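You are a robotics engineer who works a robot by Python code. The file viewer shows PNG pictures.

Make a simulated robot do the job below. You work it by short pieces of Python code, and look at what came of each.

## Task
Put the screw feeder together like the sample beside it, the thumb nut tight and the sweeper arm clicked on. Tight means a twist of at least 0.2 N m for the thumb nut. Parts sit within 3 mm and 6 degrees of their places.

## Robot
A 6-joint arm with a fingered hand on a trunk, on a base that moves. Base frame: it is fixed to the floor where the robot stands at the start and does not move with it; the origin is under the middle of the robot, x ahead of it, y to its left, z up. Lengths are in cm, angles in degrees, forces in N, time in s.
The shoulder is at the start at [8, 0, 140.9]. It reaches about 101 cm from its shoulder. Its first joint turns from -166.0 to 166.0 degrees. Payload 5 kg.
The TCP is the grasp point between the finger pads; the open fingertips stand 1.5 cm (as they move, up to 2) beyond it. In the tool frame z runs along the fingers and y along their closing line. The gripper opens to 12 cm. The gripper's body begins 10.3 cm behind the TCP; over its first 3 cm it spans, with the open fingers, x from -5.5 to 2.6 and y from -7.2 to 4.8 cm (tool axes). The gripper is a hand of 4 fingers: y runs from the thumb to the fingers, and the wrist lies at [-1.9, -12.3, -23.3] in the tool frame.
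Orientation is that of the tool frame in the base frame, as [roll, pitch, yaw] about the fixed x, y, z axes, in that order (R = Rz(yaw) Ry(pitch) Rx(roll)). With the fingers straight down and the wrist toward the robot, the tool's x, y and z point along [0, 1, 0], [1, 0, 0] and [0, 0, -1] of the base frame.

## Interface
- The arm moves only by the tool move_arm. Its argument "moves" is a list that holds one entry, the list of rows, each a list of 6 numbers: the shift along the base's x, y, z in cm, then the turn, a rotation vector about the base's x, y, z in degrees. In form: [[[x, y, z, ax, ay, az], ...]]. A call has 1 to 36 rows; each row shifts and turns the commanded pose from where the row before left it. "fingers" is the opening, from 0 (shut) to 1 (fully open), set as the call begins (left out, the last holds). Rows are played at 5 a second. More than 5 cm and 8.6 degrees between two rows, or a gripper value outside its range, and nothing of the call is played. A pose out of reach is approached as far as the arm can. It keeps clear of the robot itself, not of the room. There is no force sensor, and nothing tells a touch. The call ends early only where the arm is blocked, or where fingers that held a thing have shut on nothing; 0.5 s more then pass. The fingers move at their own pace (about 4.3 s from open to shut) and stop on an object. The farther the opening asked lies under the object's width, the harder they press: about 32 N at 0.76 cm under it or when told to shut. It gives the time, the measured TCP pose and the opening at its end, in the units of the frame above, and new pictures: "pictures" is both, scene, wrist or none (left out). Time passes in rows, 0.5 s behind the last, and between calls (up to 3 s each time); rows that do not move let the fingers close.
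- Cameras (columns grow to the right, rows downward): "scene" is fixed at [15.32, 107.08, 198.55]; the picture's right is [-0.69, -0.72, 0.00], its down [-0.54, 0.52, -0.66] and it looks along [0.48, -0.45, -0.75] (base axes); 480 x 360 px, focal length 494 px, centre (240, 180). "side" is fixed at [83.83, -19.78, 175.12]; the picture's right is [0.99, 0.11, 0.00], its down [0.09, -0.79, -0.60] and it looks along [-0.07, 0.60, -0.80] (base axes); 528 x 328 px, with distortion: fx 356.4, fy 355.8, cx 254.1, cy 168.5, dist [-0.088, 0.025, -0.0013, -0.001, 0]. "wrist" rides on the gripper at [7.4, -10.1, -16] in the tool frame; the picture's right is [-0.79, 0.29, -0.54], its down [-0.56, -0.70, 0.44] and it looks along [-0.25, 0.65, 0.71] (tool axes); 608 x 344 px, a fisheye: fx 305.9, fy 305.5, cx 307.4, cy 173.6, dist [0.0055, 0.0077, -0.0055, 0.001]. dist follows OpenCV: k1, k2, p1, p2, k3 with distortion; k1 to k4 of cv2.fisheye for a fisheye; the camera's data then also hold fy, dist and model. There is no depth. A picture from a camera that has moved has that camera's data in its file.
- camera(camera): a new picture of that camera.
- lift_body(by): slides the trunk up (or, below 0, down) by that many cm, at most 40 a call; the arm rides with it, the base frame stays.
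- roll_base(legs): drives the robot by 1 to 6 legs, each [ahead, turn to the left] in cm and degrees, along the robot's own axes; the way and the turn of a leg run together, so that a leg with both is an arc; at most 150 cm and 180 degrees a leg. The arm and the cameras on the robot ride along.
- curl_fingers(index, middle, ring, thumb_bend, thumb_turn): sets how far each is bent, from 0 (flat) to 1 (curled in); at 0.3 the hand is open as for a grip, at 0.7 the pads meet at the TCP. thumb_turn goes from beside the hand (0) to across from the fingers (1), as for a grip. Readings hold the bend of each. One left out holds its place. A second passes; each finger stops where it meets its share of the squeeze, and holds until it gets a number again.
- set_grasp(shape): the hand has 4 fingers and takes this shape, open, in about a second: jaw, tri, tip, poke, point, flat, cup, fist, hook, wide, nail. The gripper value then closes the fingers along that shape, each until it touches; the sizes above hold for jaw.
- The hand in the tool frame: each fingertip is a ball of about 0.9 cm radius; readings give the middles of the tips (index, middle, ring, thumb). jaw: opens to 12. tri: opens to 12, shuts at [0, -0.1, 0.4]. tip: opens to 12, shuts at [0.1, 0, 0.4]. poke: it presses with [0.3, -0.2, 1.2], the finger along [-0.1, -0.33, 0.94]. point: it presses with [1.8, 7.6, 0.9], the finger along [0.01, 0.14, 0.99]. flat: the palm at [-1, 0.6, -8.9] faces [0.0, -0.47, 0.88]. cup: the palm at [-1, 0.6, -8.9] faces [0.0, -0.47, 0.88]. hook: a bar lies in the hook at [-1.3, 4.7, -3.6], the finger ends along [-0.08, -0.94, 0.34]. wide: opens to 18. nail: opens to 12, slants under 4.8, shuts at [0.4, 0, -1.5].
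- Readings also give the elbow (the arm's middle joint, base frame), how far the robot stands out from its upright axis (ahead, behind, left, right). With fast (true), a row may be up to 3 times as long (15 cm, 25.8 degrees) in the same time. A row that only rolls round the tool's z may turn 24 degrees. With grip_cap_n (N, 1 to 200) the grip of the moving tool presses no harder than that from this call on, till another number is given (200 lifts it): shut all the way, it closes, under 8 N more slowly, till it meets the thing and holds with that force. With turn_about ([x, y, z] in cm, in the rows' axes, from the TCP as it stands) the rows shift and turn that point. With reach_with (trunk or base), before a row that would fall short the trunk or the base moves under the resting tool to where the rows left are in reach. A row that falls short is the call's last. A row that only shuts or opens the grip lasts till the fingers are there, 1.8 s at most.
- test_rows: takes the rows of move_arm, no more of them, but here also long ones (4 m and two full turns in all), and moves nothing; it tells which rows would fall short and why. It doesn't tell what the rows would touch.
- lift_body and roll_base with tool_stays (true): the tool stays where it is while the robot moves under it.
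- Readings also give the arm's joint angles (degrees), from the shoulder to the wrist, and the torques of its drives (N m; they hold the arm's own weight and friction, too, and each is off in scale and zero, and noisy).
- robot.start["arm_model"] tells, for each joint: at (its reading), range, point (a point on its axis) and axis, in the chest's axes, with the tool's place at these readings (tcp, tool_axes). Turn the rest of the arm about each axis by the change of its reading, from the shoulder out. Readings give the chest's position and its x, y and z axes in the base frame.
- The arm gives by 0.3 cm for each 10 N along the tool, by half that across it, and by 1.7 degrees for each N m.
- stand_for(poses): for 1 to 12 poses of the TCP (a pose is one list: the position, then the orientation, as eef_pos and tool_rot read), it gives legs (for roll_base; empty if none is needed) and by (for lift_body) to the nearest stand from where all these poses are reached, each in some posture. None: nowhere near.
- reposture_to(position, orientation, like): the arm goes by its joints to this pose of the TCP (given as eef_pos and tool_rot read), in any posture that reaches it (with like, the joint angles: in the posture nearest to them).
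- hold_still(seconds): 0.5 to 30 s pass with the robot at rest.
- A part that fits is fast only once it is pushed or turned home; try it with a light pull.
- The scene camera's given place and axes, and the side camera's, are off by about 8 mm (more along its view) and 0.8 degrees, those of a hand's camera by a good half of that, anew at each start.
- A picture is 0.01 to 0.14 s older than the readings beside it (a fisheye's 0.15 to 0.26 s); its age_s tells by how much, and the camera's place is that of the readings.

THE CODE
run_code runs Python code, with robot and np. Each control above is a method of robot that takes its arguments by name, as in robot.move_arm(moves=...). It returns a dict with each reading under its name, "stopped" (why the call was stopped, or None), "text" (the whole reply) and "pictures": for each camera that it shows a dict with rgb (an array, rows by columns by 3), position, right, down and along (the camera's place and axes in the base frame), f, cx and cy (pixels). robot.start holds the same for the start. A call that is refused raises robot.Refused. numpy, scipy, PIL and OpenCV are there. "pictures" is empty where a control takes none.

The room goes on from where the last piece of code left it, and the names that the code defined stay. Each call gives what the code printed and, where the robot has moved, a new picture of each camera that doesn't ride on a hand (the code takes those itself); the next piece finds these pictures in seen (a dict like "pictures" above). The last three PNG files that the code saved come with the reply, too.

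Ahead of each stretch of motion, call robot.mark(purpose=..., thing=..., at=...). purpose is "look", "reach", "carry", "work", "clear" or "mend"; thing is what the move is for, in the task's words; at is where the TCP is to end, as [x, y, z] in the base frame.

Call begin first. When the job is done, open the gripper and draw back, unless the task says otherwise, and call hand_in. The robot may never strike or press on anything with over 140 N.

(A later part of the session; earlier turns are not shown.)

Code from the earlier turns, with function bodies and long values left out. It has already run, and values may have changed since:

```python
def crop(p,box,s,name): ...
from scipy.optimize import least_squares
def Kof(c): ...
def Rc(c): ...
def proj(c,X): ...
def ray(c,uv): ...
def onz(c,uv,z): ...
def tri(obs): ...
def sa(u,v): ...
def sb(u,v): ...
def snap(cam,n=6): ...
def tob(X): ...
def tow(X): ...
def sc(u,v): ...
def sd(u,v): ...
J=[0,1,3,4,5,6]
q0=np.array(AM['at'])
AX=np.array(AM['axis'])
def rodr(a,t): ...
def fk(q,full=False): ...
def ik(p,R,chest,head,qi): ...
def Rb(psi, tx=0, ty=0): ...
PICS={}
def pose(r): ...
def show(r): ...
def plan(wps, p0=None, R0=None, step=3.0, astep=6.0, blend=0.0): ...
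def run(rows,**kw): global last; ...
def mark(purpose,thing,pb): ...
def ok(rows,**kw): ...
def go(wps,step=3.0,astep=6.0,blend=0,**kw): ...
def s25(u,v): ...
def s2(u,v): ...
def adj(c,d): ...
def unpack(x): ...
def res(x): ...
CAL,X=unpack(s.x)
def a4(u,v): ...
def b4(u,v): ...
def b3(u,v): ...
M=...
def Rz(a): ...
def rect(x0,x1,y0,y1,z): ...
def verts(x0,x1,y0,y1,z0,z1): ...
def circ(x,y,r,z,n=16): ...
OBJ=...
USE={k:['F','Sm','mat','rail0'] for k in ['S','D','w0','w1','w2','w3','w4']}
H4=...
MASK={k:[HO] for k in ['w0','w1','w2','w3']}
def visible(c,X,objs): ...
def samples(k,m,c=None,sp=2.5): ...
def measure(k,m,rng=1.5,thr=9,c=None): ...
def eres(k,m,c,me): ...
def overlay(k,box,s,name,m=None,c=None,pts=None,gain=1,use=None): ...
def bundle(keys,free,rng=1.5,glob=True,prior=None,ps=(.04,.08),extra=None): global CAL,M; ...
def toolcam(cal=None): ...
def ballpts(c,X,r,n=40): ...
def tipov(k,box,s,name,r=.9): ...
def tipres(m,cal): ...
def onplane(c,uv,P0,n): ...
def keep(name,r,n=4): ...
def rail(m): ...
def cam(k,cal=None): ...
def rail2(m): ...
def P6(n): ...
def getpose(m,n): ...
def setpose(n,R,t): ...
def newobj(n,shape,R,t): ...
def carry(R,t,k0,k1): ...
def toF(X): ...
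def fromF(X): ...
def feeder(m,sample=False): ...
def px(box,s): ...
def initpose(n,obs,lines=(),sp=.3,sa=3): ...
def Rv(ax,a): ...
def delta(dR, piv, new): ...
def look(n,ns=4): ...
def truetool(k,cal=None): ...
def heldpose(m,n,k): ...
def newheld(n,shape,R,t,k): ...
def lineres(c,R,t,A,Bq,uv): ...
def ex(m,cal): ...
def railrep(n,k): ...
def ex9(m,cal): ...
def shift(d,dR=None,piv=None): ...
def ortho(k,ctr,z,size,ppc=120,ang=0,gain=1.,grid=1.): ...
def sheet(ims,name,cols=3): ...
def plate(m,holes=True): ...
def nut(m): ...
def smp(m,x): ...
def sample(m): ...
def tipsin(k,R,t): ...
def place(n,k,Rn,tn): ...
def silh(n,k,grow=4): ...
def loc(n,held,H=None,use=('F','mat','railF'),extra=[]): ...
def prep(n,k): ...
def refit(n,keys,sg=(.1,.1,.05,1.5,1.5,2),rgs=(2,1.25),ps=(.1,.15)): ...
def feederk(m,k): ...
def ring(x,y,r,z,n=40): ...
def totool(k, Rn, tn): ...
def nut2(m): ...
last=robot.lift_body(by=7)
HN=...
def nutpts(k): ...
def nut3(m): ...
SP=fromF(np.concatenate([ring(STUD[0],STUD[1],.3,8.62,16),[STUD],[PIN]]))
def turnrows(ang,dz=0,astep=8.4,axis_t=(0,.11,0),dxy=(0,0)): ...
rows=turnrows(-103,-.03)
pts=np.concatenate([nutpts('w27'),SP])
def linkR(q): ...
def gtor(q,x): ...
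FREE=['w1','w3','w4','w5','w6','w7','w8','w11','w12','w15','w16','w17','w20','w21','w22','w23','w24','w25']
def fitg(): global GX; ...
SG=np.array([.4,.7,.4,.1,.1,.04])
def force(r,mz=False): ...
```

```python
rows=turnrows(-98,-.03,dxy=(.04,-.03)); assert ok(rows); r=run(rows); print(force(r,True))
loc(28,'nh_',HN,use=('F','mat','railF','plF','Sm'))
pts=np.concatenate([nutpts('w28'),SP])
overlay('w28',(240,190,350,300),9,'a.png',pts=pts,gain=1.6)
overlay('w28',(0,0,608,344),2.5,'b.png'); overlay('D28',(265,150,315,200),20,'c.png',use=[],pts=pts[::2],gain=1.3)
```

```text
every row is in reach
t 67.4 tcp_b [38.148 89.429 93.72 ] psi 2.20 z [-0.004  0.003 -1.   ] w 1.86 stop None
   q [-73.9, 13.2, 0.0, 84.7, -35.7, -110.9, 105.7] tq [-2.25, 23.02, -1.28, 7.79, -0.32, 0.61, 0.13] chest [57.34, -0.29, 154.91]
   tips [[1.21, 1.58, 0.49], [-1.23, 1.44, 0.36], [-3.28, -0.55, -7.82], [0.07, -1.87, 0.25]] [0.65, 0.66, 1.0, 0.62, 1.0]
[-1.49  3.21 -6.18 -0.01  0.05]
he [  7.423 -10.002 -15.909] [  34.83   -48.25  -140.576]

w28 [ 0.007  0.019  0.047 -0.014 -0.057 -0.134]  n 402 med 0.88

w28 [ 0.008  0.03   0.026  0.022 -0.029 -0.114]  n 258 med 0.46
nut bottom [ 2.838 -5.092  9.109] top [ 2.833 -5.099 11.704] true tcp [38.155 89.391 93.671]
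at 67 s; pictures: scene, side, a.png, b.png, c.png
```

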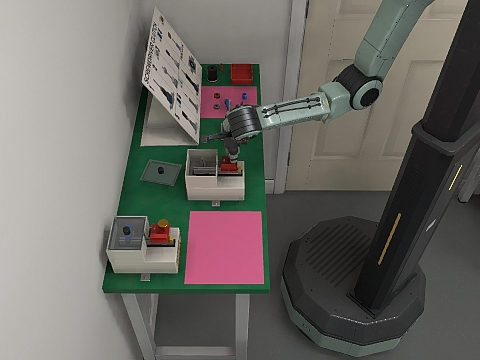

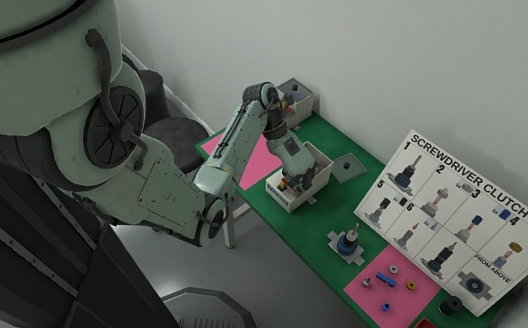

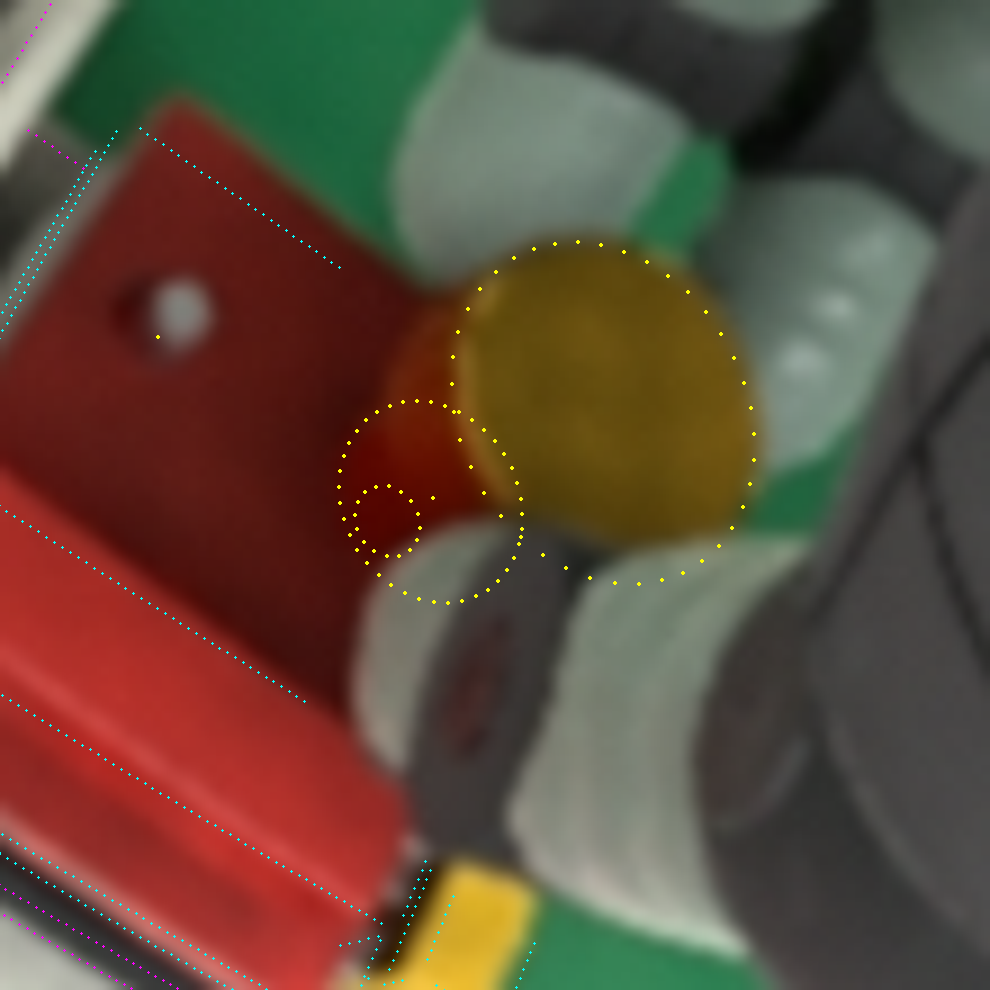

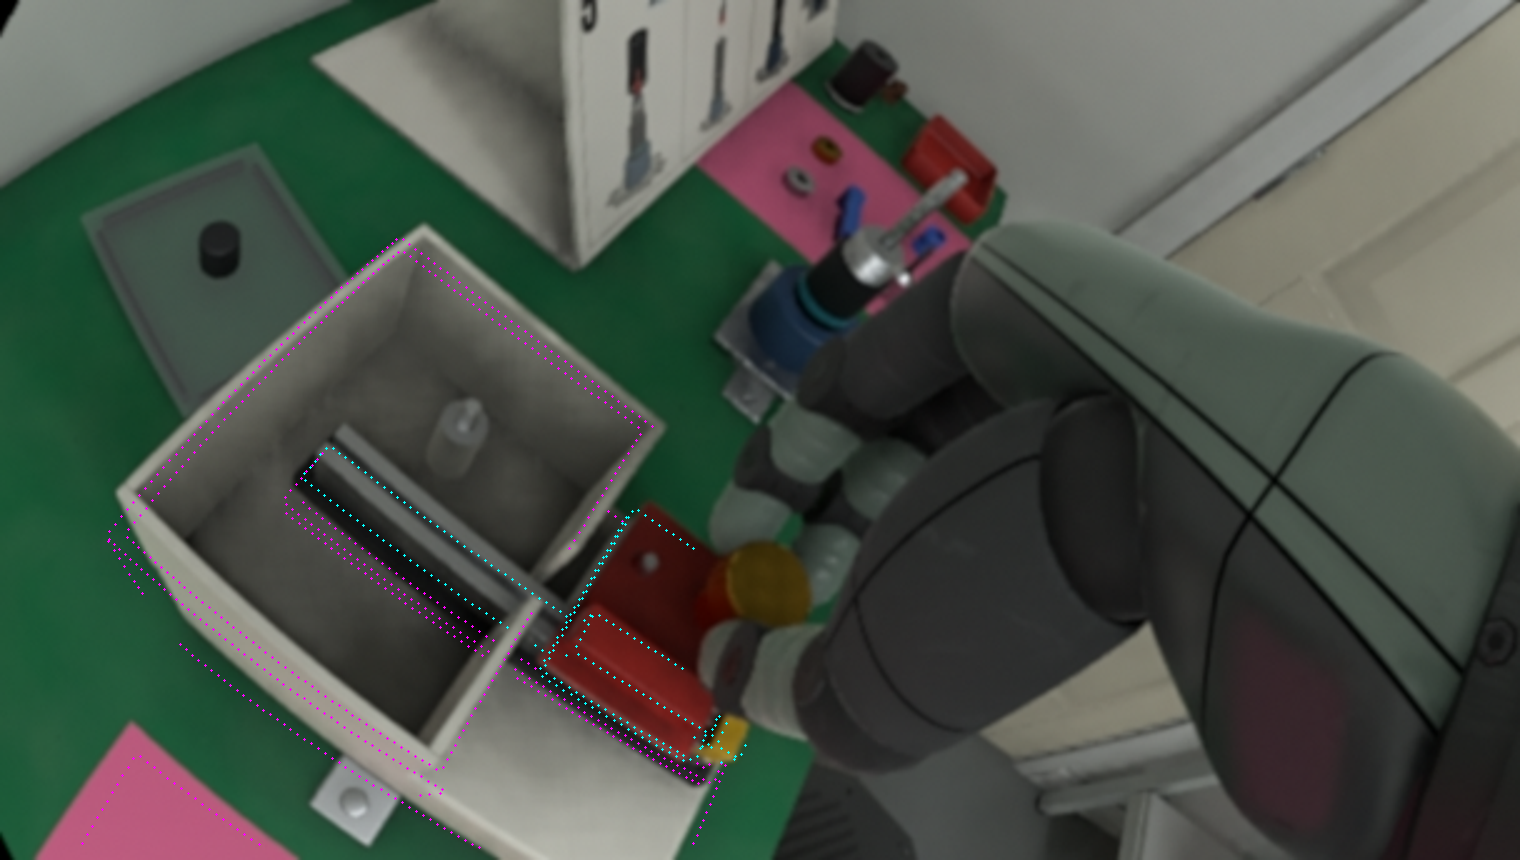

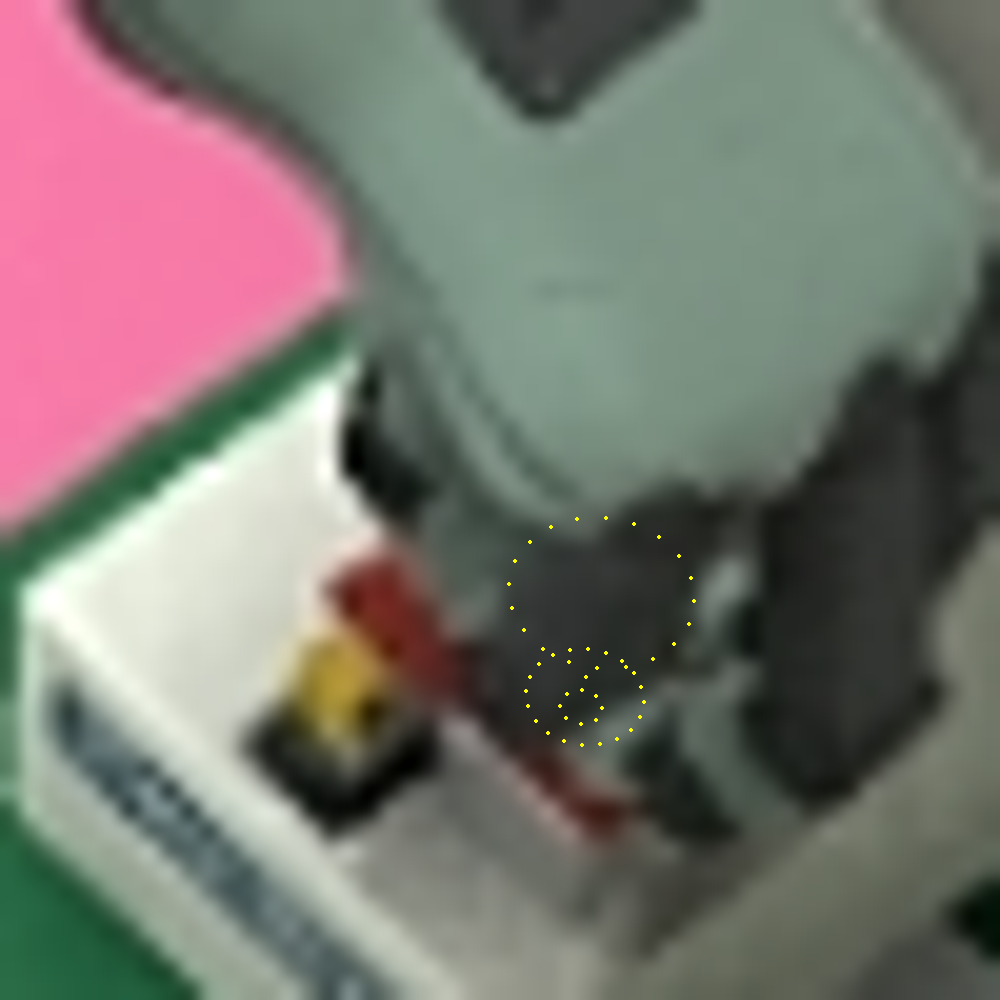

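```python
old=PICS['w28']['f32'].copy(); w=robot.camera(camera='wrist'); print(w['text'],w['pictures']['wrist']['age_s'],PICS['w28']['age_s'],np.abs(w['pictures']['wrist']['rgb']-old).mean(), w['pictures']['wrist']['position'],PICS['w28']['position'])
print(len(rows),[(k,PICS[k]['age_s']) for k in PICS if k[0]=='w'])
loc(28,'nh_',HN,use=('F','mat','railF','plF','Sm'))
overlay('w28',(0,0,608,344),2.5,'b.png')
```

```text
taken 0.201 0.201 3.6927853 [ 86.62  50.71 109.69] [ 86.62  50.71 109.69]
13 [('w0', 0.18), ('w1', 0.194), ('w2', 0.197), ('w3', 0.184), ('w4', 0.206), ('w5', 0.21), ('w6', 0.212), ('w7', 0.203), ('w8', 0.189), ('w9', 0.19), ('w10', 0.209), ('w11', 0.211), ('w12', 0.184), ('w13', 0.203), ('w14', 0.189), ('w15', 0.208), ('w16', 0.198), ('w17', 0.2), ('w18', 0.185), ('w19', 0.187), ('w20', 0.191), ('w21', 0.211), ('w22', 0.18), ('w23', 0.182), ('w24', 0.205), ('w24n', 0.205), ('w25', 0.207), ('w26', 0.209), ('w27', 0.197), ('w28', 0.201)]
he [  7.423 -10.002 -15.909] [  34.83   -48.25  -140.576]

w28 [ 0.011  0.047  0.063 -0.008 -0.047 -0.184]  n 413 med 0.90

w28 [ 0.009  0.057  0.053  0.024 -0.025 -0.149]  n 266 med 0.46
at 67 s; pictures: b.png
```

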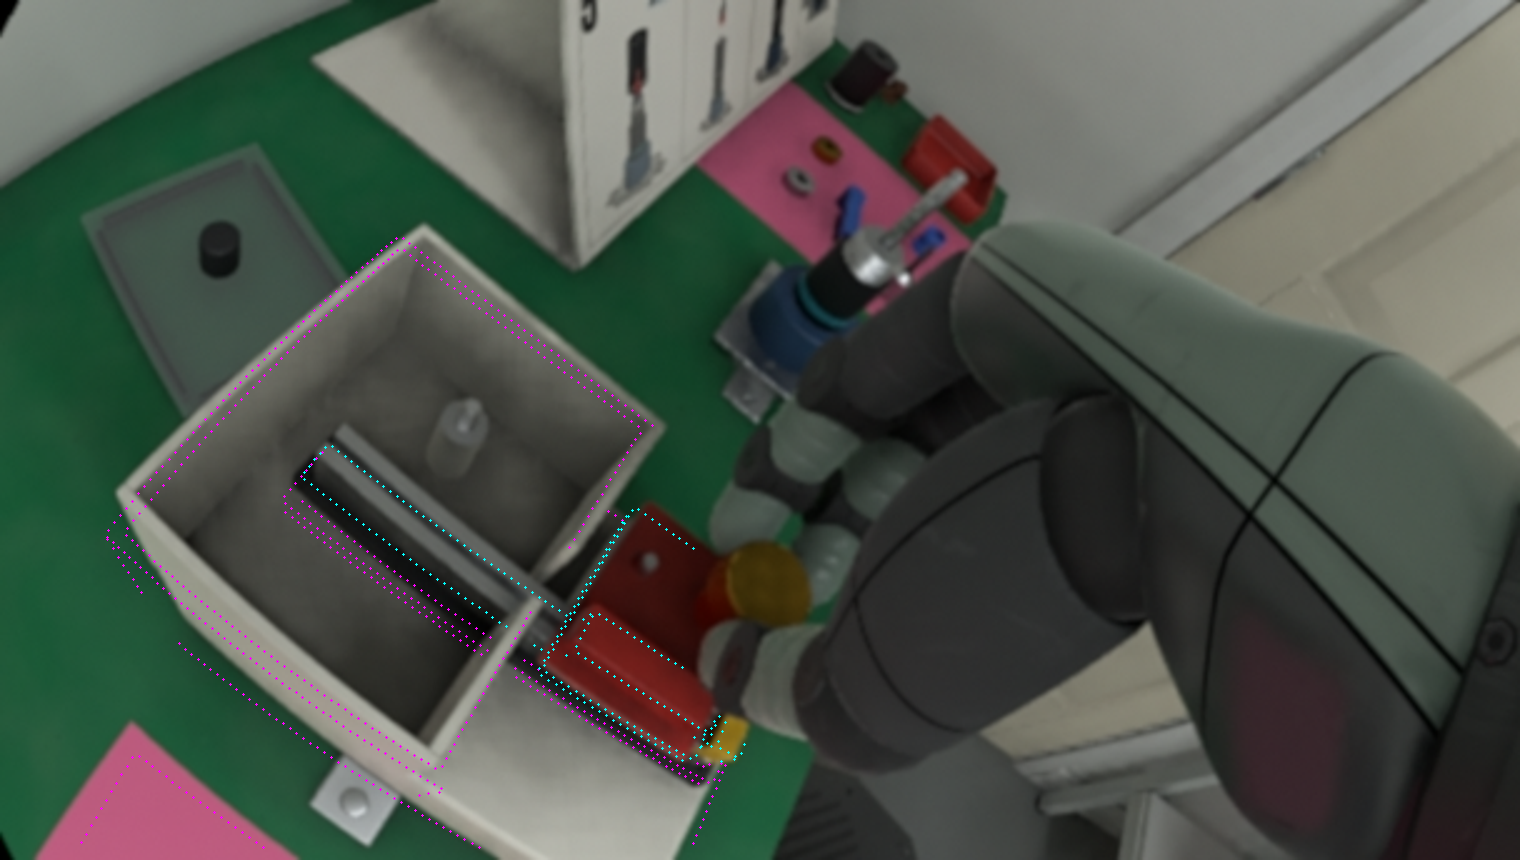

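```python
def go(wps,step=3.0,astep=6.0,blend=0,pad=1,**kw):
    rows=plan(wps,step=step,astep=astep,blend=blend)+[[0.]*6]*pad
    if not ok(rows): raise RuntimeError('short')
    r=run(rows,**kw); print('   force',force(r,True)); return r
r=go([shift([.03,-.06,.45])],step=.25)
loc(29,'nh_',HN,use=('F','mat','railF','plF'))
pts=np.concatenate([nutpts('w29'),SP])
overlay('w29',(240,190,350,300),9,'a.png',pts=pts,gain=1.6)
overlay('w29',(0,0,608,344),2.5,'b.png')
crop(np.clip(PICS['w29']['f32']*1.8,0,255).astype(np.uint8),(155,145,215,205),16,'c.png')
```

```text
every row is in reach
t 68.5 tcp_b [38.062 89.403 93.8  ] psi 1.90 z [-0.002 -0.004 -1.   ] w 1.71 stop None
   q [-73.9, 13.5, 0.0, 84.7, -35.6, -111.6, 105.6] tq [-2.98, 28.55, -1.09, 11.39, -1.18, 0.05, 0.24] chest [57.34, -0.09, 154.88]
   tips [[1.25, 1.67, 0.42], [-1.15, 1.45, 0.48], [-3.28, -0.55, -7.82], [0.07, -1.87, 0.25]] [0.65, 0.66, 1.0, 0.63, 1.0]
   force [-3.43  1.53  6.17 -0.11  0.05]
he [  7.533  -9.962 -16.029] [  34.901  -47.813 -140.545]

w29 [ 0.021 -0.03   0.123 -0.064 -0.005  0.113]  n 727 med 0.15

w29 [ 0.017 -0.041  0.111 -0.088  0.035  0.1  ]  n 715 med 0.13
nut bottom [ 2.822 -5.129  9.18 ] top [ 2.816 -5.119 11.776] true tcp [38.137 89.372 93.742]
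at 69 s; pictures: scene, side, a.png, b.png, c.png
```

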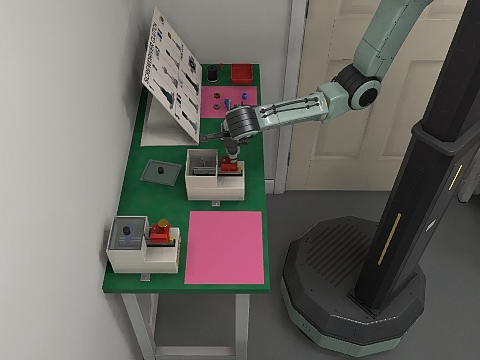

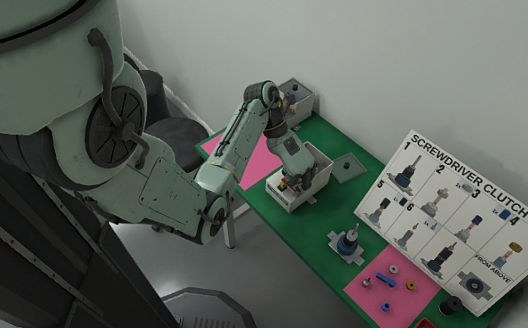

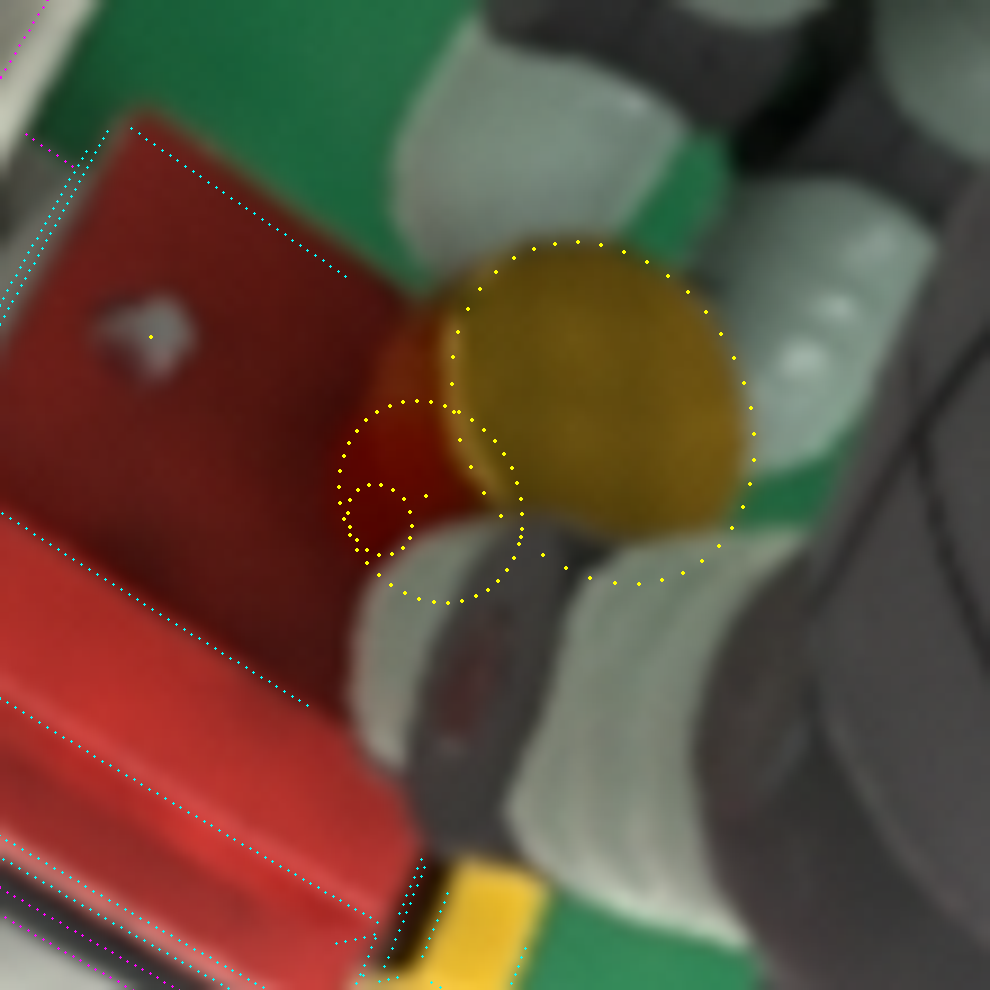

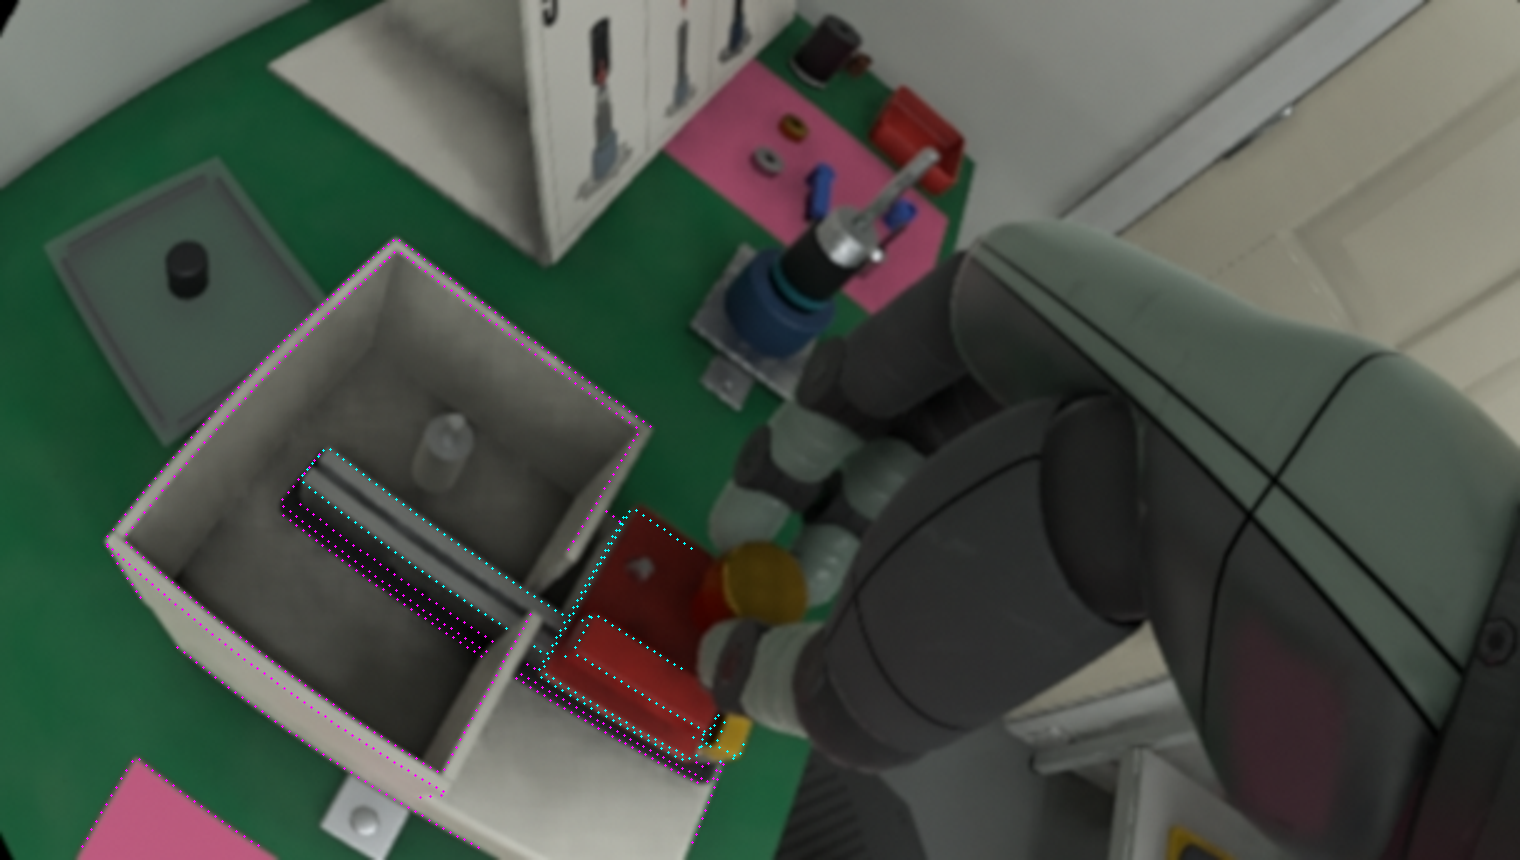

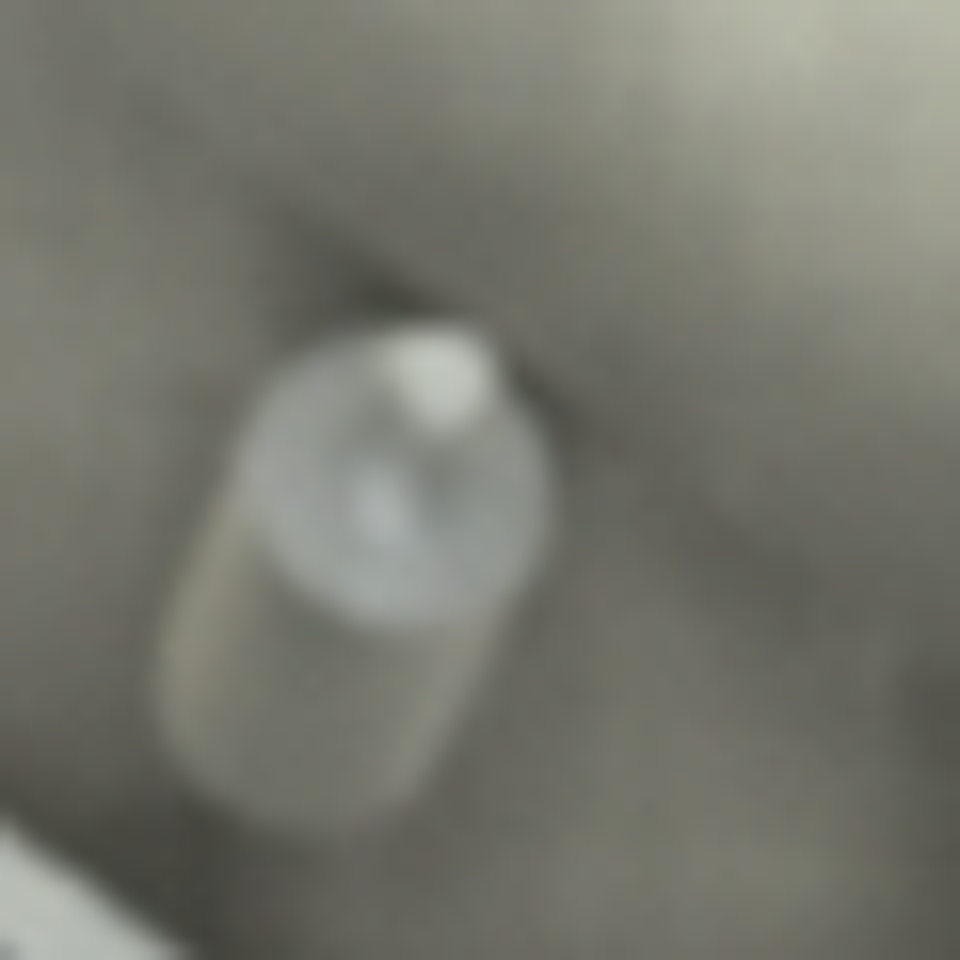

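```python
Z6=[0.]*6
def back(ang=201,dz=0,dxy=(0,0)):
    rows=[Z6]+turnrows(ang,dz,astep=20,dxy=dxy)+[Z6]; assert ok(rows)
    try: return run(rows,fingers=0.3)
    except robot.Refused as e:
        print('refused',e); rows=[Z6]+turnrows(ang,dz,astep=8.4,dxy=dxy)+[Z6]; return run(rows,fingers=0.3)
r=back(201,-.24,(.06,0)); print(force(r,True))
M.update(tnx=2.75,tny=-5.0,tnz=9.1)
OBJ['nutF']=lambda m,k:(np.eye(3),np.array([m['fu'],m['fv'],m['tz']])+Rz(m['fa'])@[m['tnx'],m['tny'],m['tnz']])+nut3(m)
loc(30,'nutF',H4,use=('F','mat','railF','plF'))
print(tipsin('w30',np.eye(3),fromF([2.75,-5,0])))
overlay('w30',(240,190,350,300),9,'a.png',gain=1.6)
```

```text
every row is in reach
t 73.0 tcp_b [38.452 89.414 93.81 ] psi -156.80 z [-0.     0.009 -1.   ] w 3.83 stop None
   q [-45.4, 18.9, 0.0, 76.9, 35.4, -108.8, -107.1] tq [-2.56, 24.86, -1.19, 7.95, 0.95, -0.83, 0.13] chest [57.29, -0.09, 154.89]
   tips [[1.18, 2.71, 0.52], [-1.1, 2.72, 0.43], [-3.34, -0.81, -6.6], [-0.01, -2.79, 0.28]] [0.58, 0.58, 0.95, 0.57, 1.0]
[-0.28 -0.9  -1.   -0.05  0.05]
he [  7.031 -10.129 -15.997] [  34.939  -47.956 -140.517]

w30 [ 0.036  0.064  0.055 -0.057  0.102  0.111]  n 192 med 0.80

w30 [ 0.048  0.081  0.042 -0.063  0.055  0.035]  n 130 med 0.32
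true tcp [38.422 89.661 93.772] read [38.452 89.414 93.81 ]
[[-1.776 -1.988 11.25 ]
 [-2.68   0.104 11.363]
 [-0.31   3.476 18.428]
 [ 2.815  1.264 11.522]]
at 73 s; pictures: scene, side, a.png
```

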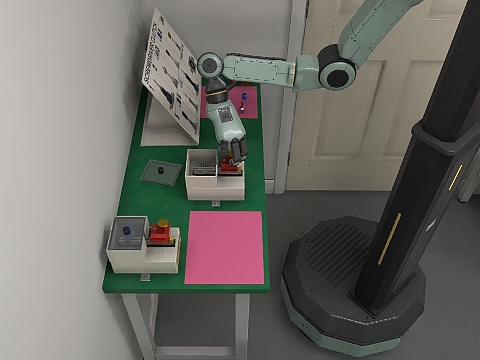

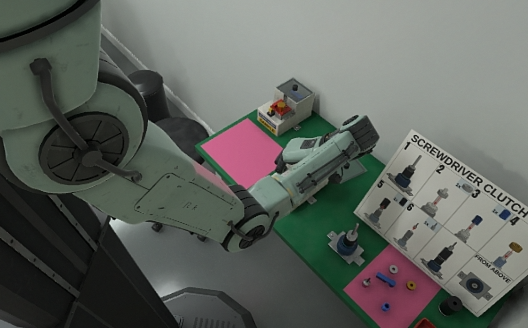

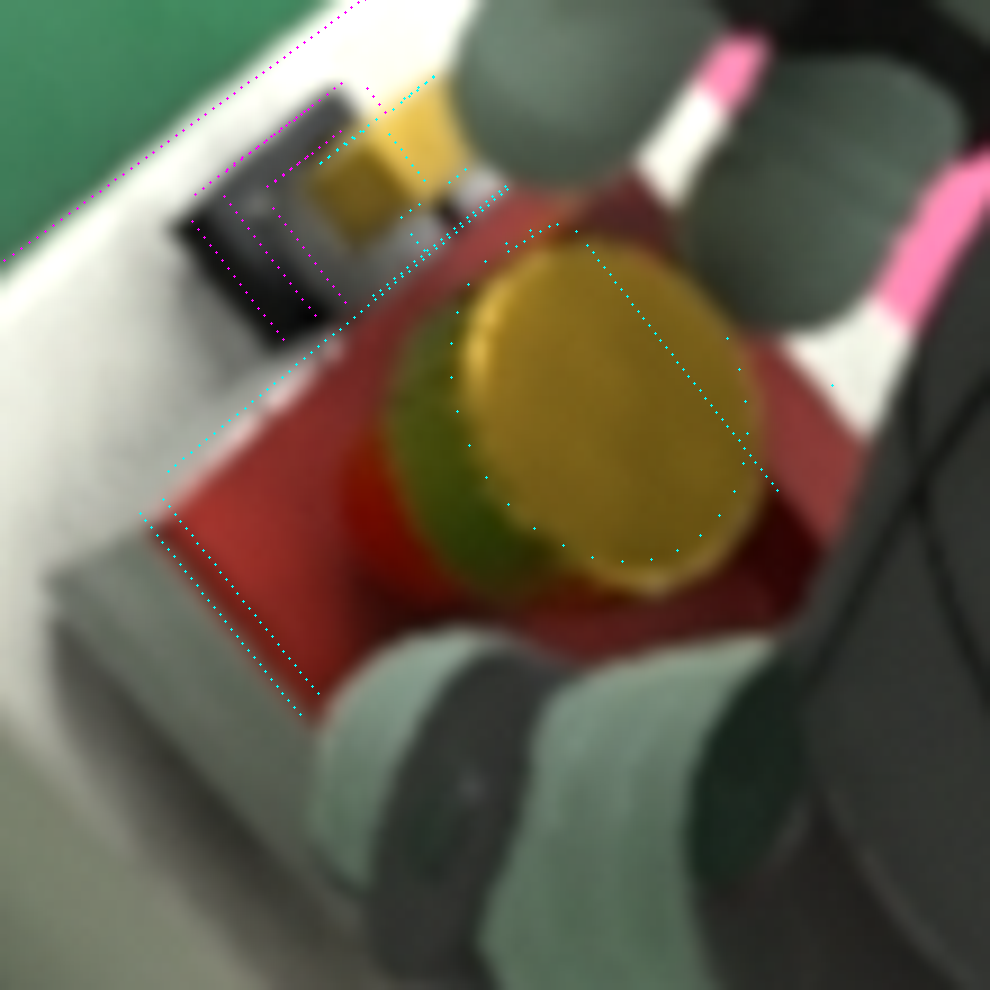

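```python
def stroke(ang=-201,dz=-.05,cap=15,dxy=(0,0),pre=None,astep=14):
    rows=[pre or Z6]+[Z6]*3+turnrows(ang,dz,astep=astep,dxy=dxy)+[Z6]*2; assert ok(rows)
    r=run(rows,fingers=0,grip_cap_n=cap); print('   force',force(r,True)); return r
r=stroke(pre=[float(x) for x in tow([-.06,.04,-.08])]+[0,0,0])
loc(31,'nutF',HN,use=('F','mat','railF','plF'))
overlay('w31',(240,190,350,300),9,'a.png',gain=1.6)
print(truetool('w31')[1])
```

```text
every row is in reach
t 77.5 tcp_b [38.28  89.361 93.73 ] psi 2.30 z [-0.004  0.002 -1.   ] w 1.79 stop None
   q [-73.9, 13.3, 0.0, 84.6, -35.7, -111.0, 105.6] tq [-2.77, 24.21, -0.94, 8.54, -0.97, -0.72, 0.05] chest [57.29, -0.12, 154.89]
   tips [[1.17, 1.65, 0.58], [-1.17, 1.66, 0.44], [-3.28, -0.59, -7.84], [-0.02, -1.88, 0.32]] [0.65, 0.66, 1.0, 0.63, 1.0]
   force [-0.86 -1.16  1.18 -0.06  0.05]
he [  7.615 -10.153 -15.861] [  34.794  -48.11  -140.738]

w31 [-0.151  0.036 -0.015  0.016  0.15   0.194]  n 819 med 0.18

w31 [-0.15   0.042 -0.012  0.017  0.136  0.215]  n 701 med 0.14
[38.162 89.467 93.617]
at 78 s; pictures: scene, side, a.png
```

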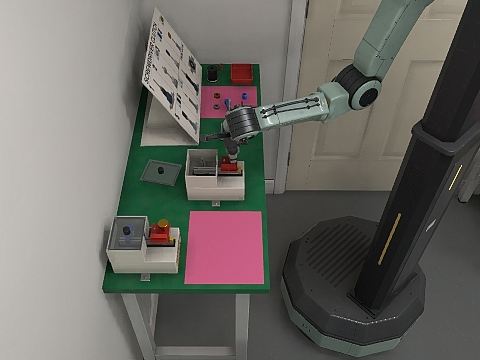

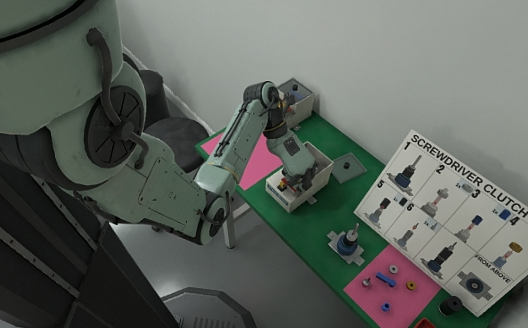

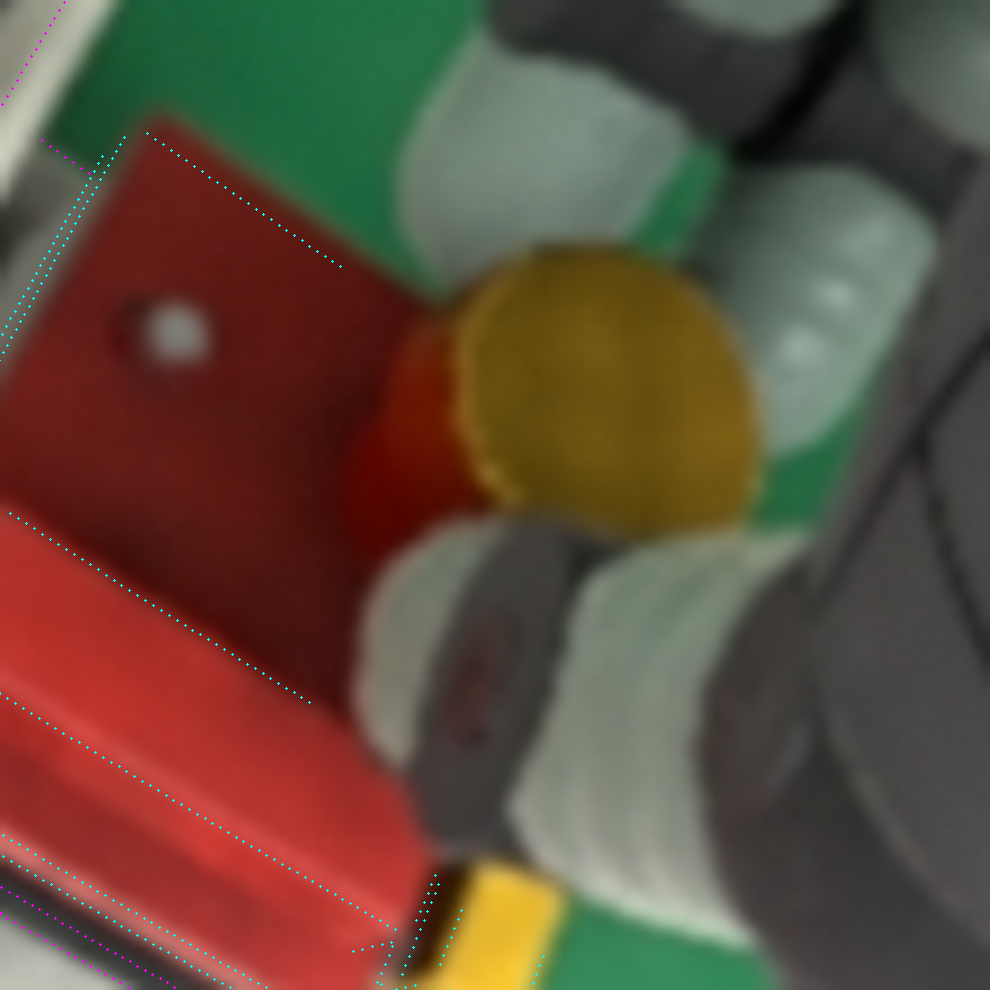

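```python
def back(ang=201,dz=0,dxy=(0,0)):
    rows=[Z6]+turnrows(ang,dz,astep=14,dxy=dxy)+[Z6]*2; assert ok(rows)
    return run(rows,fingers=0.3)
NH=[]
def nutheight(n):
    k='w%s'%n; loc(n,'nutF',H4,use=('F','mat','railF','plF'))
    PICS[k+'n']=PICS[k]; CAL[k+'n']=CAL[k].copy(); USE[k+'n']=['nutF']; MASK[k+'n']=[]
    c=cam(k)
    for rg in (3,1.25):
        me=measure(k+'n',M,rg); f=lambda x: eres(k+'n',dict(M,tny=x[0],tnz=x[1]),c,me)
        s=least_squares(f,[M['tny'],M['tnz']],loss='soft_l1',f_scale=.3); M.update(tny=s.x[0],tnz=s.x[1])
    NH.append((n,round(M['tny'],3),round(M['tnz'],3))); print('NUT',NH)
n=32
for i in range(2):
    back(); nutheight(n); n+=1
    r=stroke(dz=-.07)
    if force(r,True)[3]<-.18: break
overlay('w%dn'%(n-1),(240,190,350,300),9,'a.png',gain=1.6,use=['nutF','plF','F'])
```

```text
every row is in reach
t 82.9 tcp_b [38.3   89.573 93.6  ] psi -157.10 z [-0.002  0.005 -1.   ] w 3.76 stop None
   q [-45.4, 19.1, 0.0, 76.4, 35.3, -108.6, -106.9] tq [-2.59, 25.39, -1.54, 8.53, 0.93, -0.7, 0.13] chest [57.3, -0.28, 154.94]
   tips [[1.12, 2.77, 0.57], [-1.1, 2.73, 0.48], [-3.32, -0.76, -6.49], [-0.05, -2.76, 0.33]] [0.58, 0.58, 0.95, 0.57, 1.0]
he [  7.372 -10.089 -16.189] [  34.762  -47.895 -140.478]

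w32 [-0.033 -0.135 -0.001  0.012 -0.062 -0.05 ]  n 299 med 0.19

w32 [-0.047 -0.152 -0.019 -0.009 -0.03  -0.081]  n 300 med 0.18
NUT [(32, np.float64(-4.969), np.float64(9.131))]
every row is in reach
t 88.5 tcp_b [38.155 89.421 93.63 ] psi 1.90 z [-0.004  0.003 -1.   ] w 1.63 stop None
   q [-73.9, 13.4, 0.0, 84.4, -35.7, -111.0, 105.9] tq [-3.24, 24.2, -1.05, 8.45, -0.48, -0.55, -0.02] chest [57.34, -0.3, 154.9]
   tips [[1.21, 1.63, 0.51], [-1.13, 1.64, 0.42], [-3.29, -0.46, -7.83], [0.01, -1.91, 0.28]] [0.65, 0.65, 1.0, 0.63, 1.0]
   force [-2.32 -1.16 -0.03 -0.01  0.05]
every row is in reach
t 93.7 tcp_b [38.325 89.459 93.66 ] psi -156.80 z [ 0.     0.004 -1.   ] w 3.42 stop None
   q [-45.5, 19.3, 0.0, 76.0, 35.3, -108.7, -107.0] tq [-1.54, 24.95, -0.93, 8.01, 0.99, -0.59, 0.15] chest [57.3, -0.27, 154.9]
   tips [[1.2, 2.61, 0.49], [-1.15, 2.77, 0.53], [-3.29, -0.84, -6.52], [-0.02, -2.81, 0.39]] [0.58, 0.58, 0.95, 0.59, 1.0]
he [  7.182  -9.977 -15.998] [  34.73   -48.065 -140.816]

w33 [ 0.009 -0.033  0.021 -0.081 -0.028  0.099]  n 298 med 0.17

w33 [-0.002 -0.046  0.002 -0.098 -0.     0.075]  n 304 med 0.18
NUT [(32, np.float64(-4.969), np.float64(9.131)), (33, np.float64(-4.998), np.float64(9.053))]
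every row is in reach
t 99.1 tcp_b [38.204 89.399 93.67 ] psi 2.00 z [-0.002  0.005 -1.   ] w 1.2 stop None
   q [-74.0, 13.4, 0.0, 84.4, -35.7, -111.1, 105.9] tq [-1.38, 24.48, -1.52, 9.39, -1.06, -0.6, 0.07] chest [57.33, -0.25, 154.9]
   tips [[1.29, 1.56, 0.59], [-1.13, 1.72, 0.52], [-3.26, -0.46, -7.84], [-0.1, -1.86, 0.42]] [0.64, 0.65, 1.0, 0.66, 1.0]
   force [-0.27 -0.45  1.27 -0.04  0.05]
at 99 s; pictures: scene, side, a.png
```

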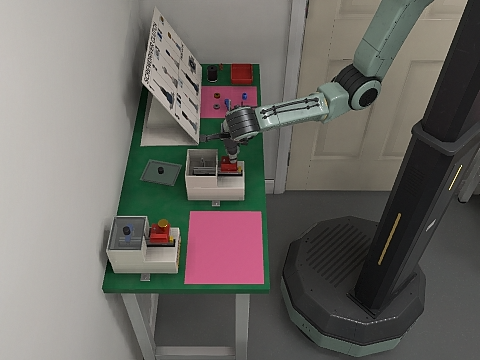

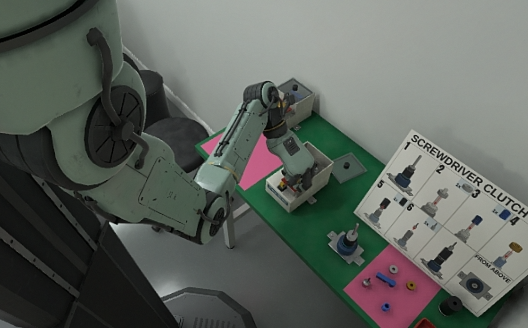

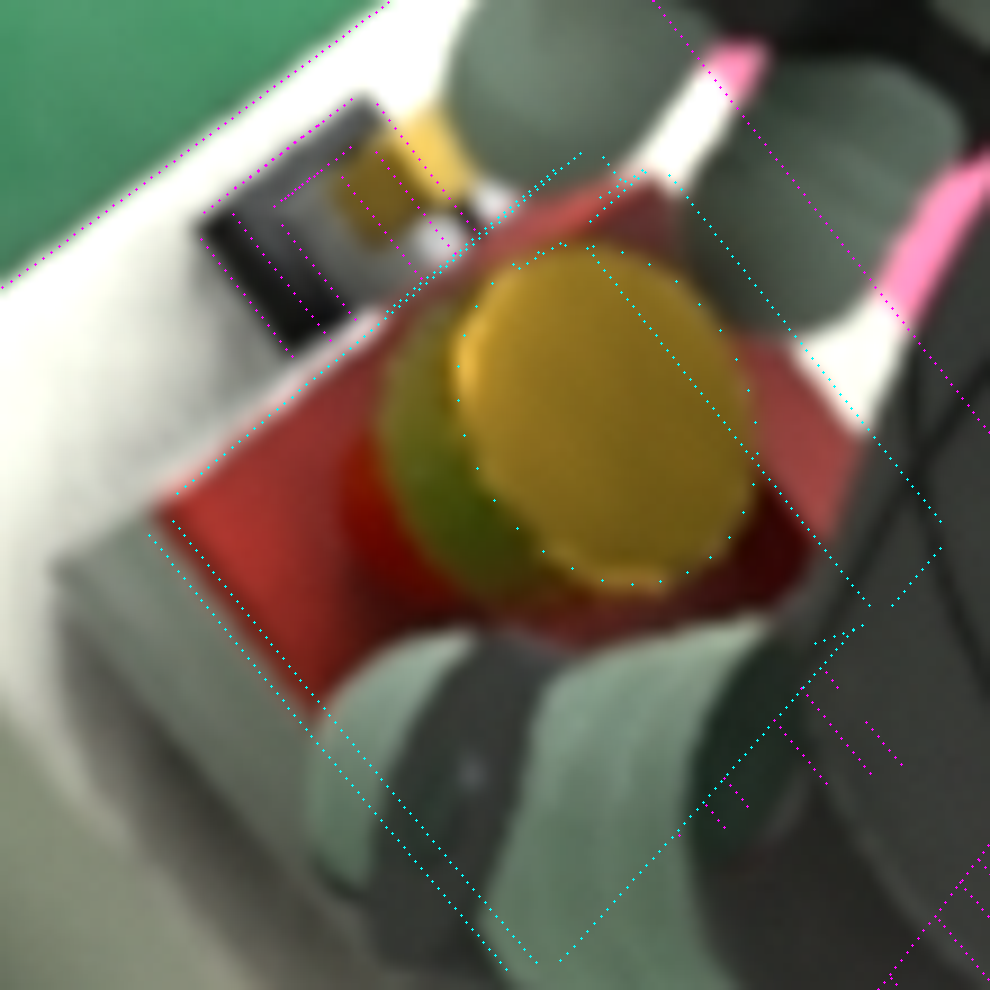

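```python
print(truetool('w32')[1],truetool('w33')[1])
for i in range(3):
    back(dz=-.03); nutheight(n); print(truetool('w%d'%n)[1]); n+=1
    r=stroke(dz=-.07)
    if force(r,True)[3]<-.18: break
overlay('w%dn'%(n-1),(240,190,350,300),9,'a.png',gain=1.6,use=['nutF'])
```

```text
[38.3   89.461 93.69 ] [38.307 89.514 93.655]
every row is in reach
t 104.2 tcp_b [38.146 89.358 93.66 ] psi -157.10 z [ 0.003  0.001 -1.   ] w 3.86 stop None
   q [-45.5, 19.1, 0.0, 76.3, 35.3, -108.6, -106.7] tq [-2.63, 25.61, -1.37, 8.4, 0.92, -0.75, 0.15] chest [57.31, -0.29, 154.9]
   tips [[1.2, 2.67, 0.35], [-1.02, 2.65, 0.41], [-3.31, -0.8, -6.63], [0.04, -2.83, 0.28]] [0.58, 0.58, 0.95, 0.57, 1.0]
he [  7.204 -10.306 -15.884] [  34.982  -48.089 -140.493]

w34 [ 0.004  0.048 -0.027 -0.029  0.103 -0.137]  n 329 med 0.21

w34 [-0.005  0.041 -0.046 -0.038  0.128 -0.16 ]  n 293 med 0.20
NUT [(32, np.float64(-4.969), np.float64(9.131)), (33, np.float64(-4.998), np.float64(9.053)), (34, np.float64(-4.985), np.float64(9.061))]
[38.217 89.534 93.672]
every row is in reach
t 110.4 tcp_b [38.089 89.359 93.63 ] psi 1.70 z [-0.007 -0.002 -1.   ] w 1.68 stop None
   q [-73.8, 13.5, 0.0, 84.5, -35.4, -111.2, 105.8] tq [-3.65, 24.73, -1.37, 8.72, -0.68, -0.33, 0.02] chest [57.36, -0.25, 154.9]
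   tips [[1.22, 1.54, 0.47], [-1.25, 1.53, 0.52], [-3.36, -0.55, -7.72], [0.07, -1.91, 0.27]] [0.65, 0.66, 1.0, 0.63, 1.0]
   force [-2.33 -0.3   0.75  0.    0.05]
every row is in reach
t 115.5 tcp_b [38.302 89.382 93.76 ] psi -157.20 z [-0.003  0.003 -1.   ] w 3.65 stop None
   q [-45.3, 19.1, 0.0, 76.2, 35.5, -108.6, -106.8] tq [-2.13, 25.66, -1.0, 7.93, 0.87, -0.62, 0.14] chest [57.31, -0.29, 154.9]
   tips [[1.19, 2.69, 0.47], [-1.07, 2.68, 0.5], [-3.3, -0.75, -6.53], [-0.05, -2.82, 0.31]] [0.58, 0.58, 0.95, 0.58, 1.0]
he [  7.24  -10.116 -15.893] [  34.882  -47.94  -140.539]

w35 [-0.035  0.053  0.129  0.02  -0.016 -0.042]  n 313 med 0.21

w35 [-0.045  0.039  0.103  0.004  0.014 -0.06 ]  n 319 med 0.18
NUT [(32, np.float64(-4.969), np.float64(9.131)), (33, np.float64(-4.998), np.float64(9.053)), (34, np.float64(-4.985), np.float64(9.061)), (35, np.float64(-4.998), np.float64(8.97))]
[38.278 89.464 93.619]
every row is in reach
t 121.2 tcp_b [38.175 89.371 93.57 ] psi 1.60 z [-0.002 -0.002 -1.   ] w 1.7 stop None
   q [-73.9, 13.6, 0.0, 84.2, -35.6, -111.2, 106.1] tq [-1.9, 24.28, -1.55, 9.33, -1.1, -0.63, 0.12] chest [57.31, -0.05, 154.85]
   tips [[1.05, 1.59, 0.51], [-1.08, 1.75, 0.42], [-3.26, -0.45, -7.78], [-0.04, -1.96, 0.29]] [0.65, 0.65, 1.0, 0.64, 1.0]
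   force [-0.43 -0.5   1.49 -0.1   0.05]
every row is in reach
t 126.3 tcp_b [38.33  89.353 93.61 ] psi -157.00 z [-0.003  0.008 -1.   ] w 3.53 stop None
   q [-45.3, 19.0, 0.0, 76.4, 35.5, -108.6, -107.2] tq [-2.32, 25.85, -1.8, 7.85, 0.91, -0.6, 0.07] chest [57.28, -0.1, 154.85]
   tips [[1.13, 2.64, 0.5], [-1.07, 2.67, 0.54], [-3.27, -0.85, -6.51], [-0.01, -2.8, 0.33]] [0.58, 0.58, 0.95, 0.58, 1.0]
he [  7.166 -10.13  -16.023] [  34.776  -48.027 -140.462]

w36 [ 0.022  0.045  0.057  0.097 -0.009 -0.029]  n 298 med 0.19

w36 [ 0.001  0.036  0.027  0.089  0.042 -0.061]  n 319 med 0.19
NUT [(32, np.float64(-4.969), np.float64(9.131)), (33, np.float64(-4.998), np.float64(9.053)), (34, np.float64(-4.985), np.float64(9.061)), (35, np.float64(-4.998), np.float64(8.97)), (36, np.float64(-4.997), np.float64(8.899))]
[38.302 89.454 93.597]
every row is in reach
t 131.8 tcp_b [38.248 89.483 93.57 ] psi 1.70 z [ 0.  0. -1.] w 1.6 stop None
   q [-73.9, 13.6, 0.0, 84.1, -35.7, -111.2, 106.1] tq [-2.12, 24.57, -1.62, 9.61, -1.01, -0.55, 0.07] chest [57.31, -0.07, 154.85]
   tips [[1.2, 1.56, 0.4], [-1.16, 1.62, 0.38], [-3.29, -0.49, -7.83], [0.08, -1.83, 0.26]] [0.65, 0.65, 1.0, 0.64, 1.0]
   force [-1.01 -0.47  1.89 -0.04  0.05]
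at 132 s; pictures: scene, side, a.png
```

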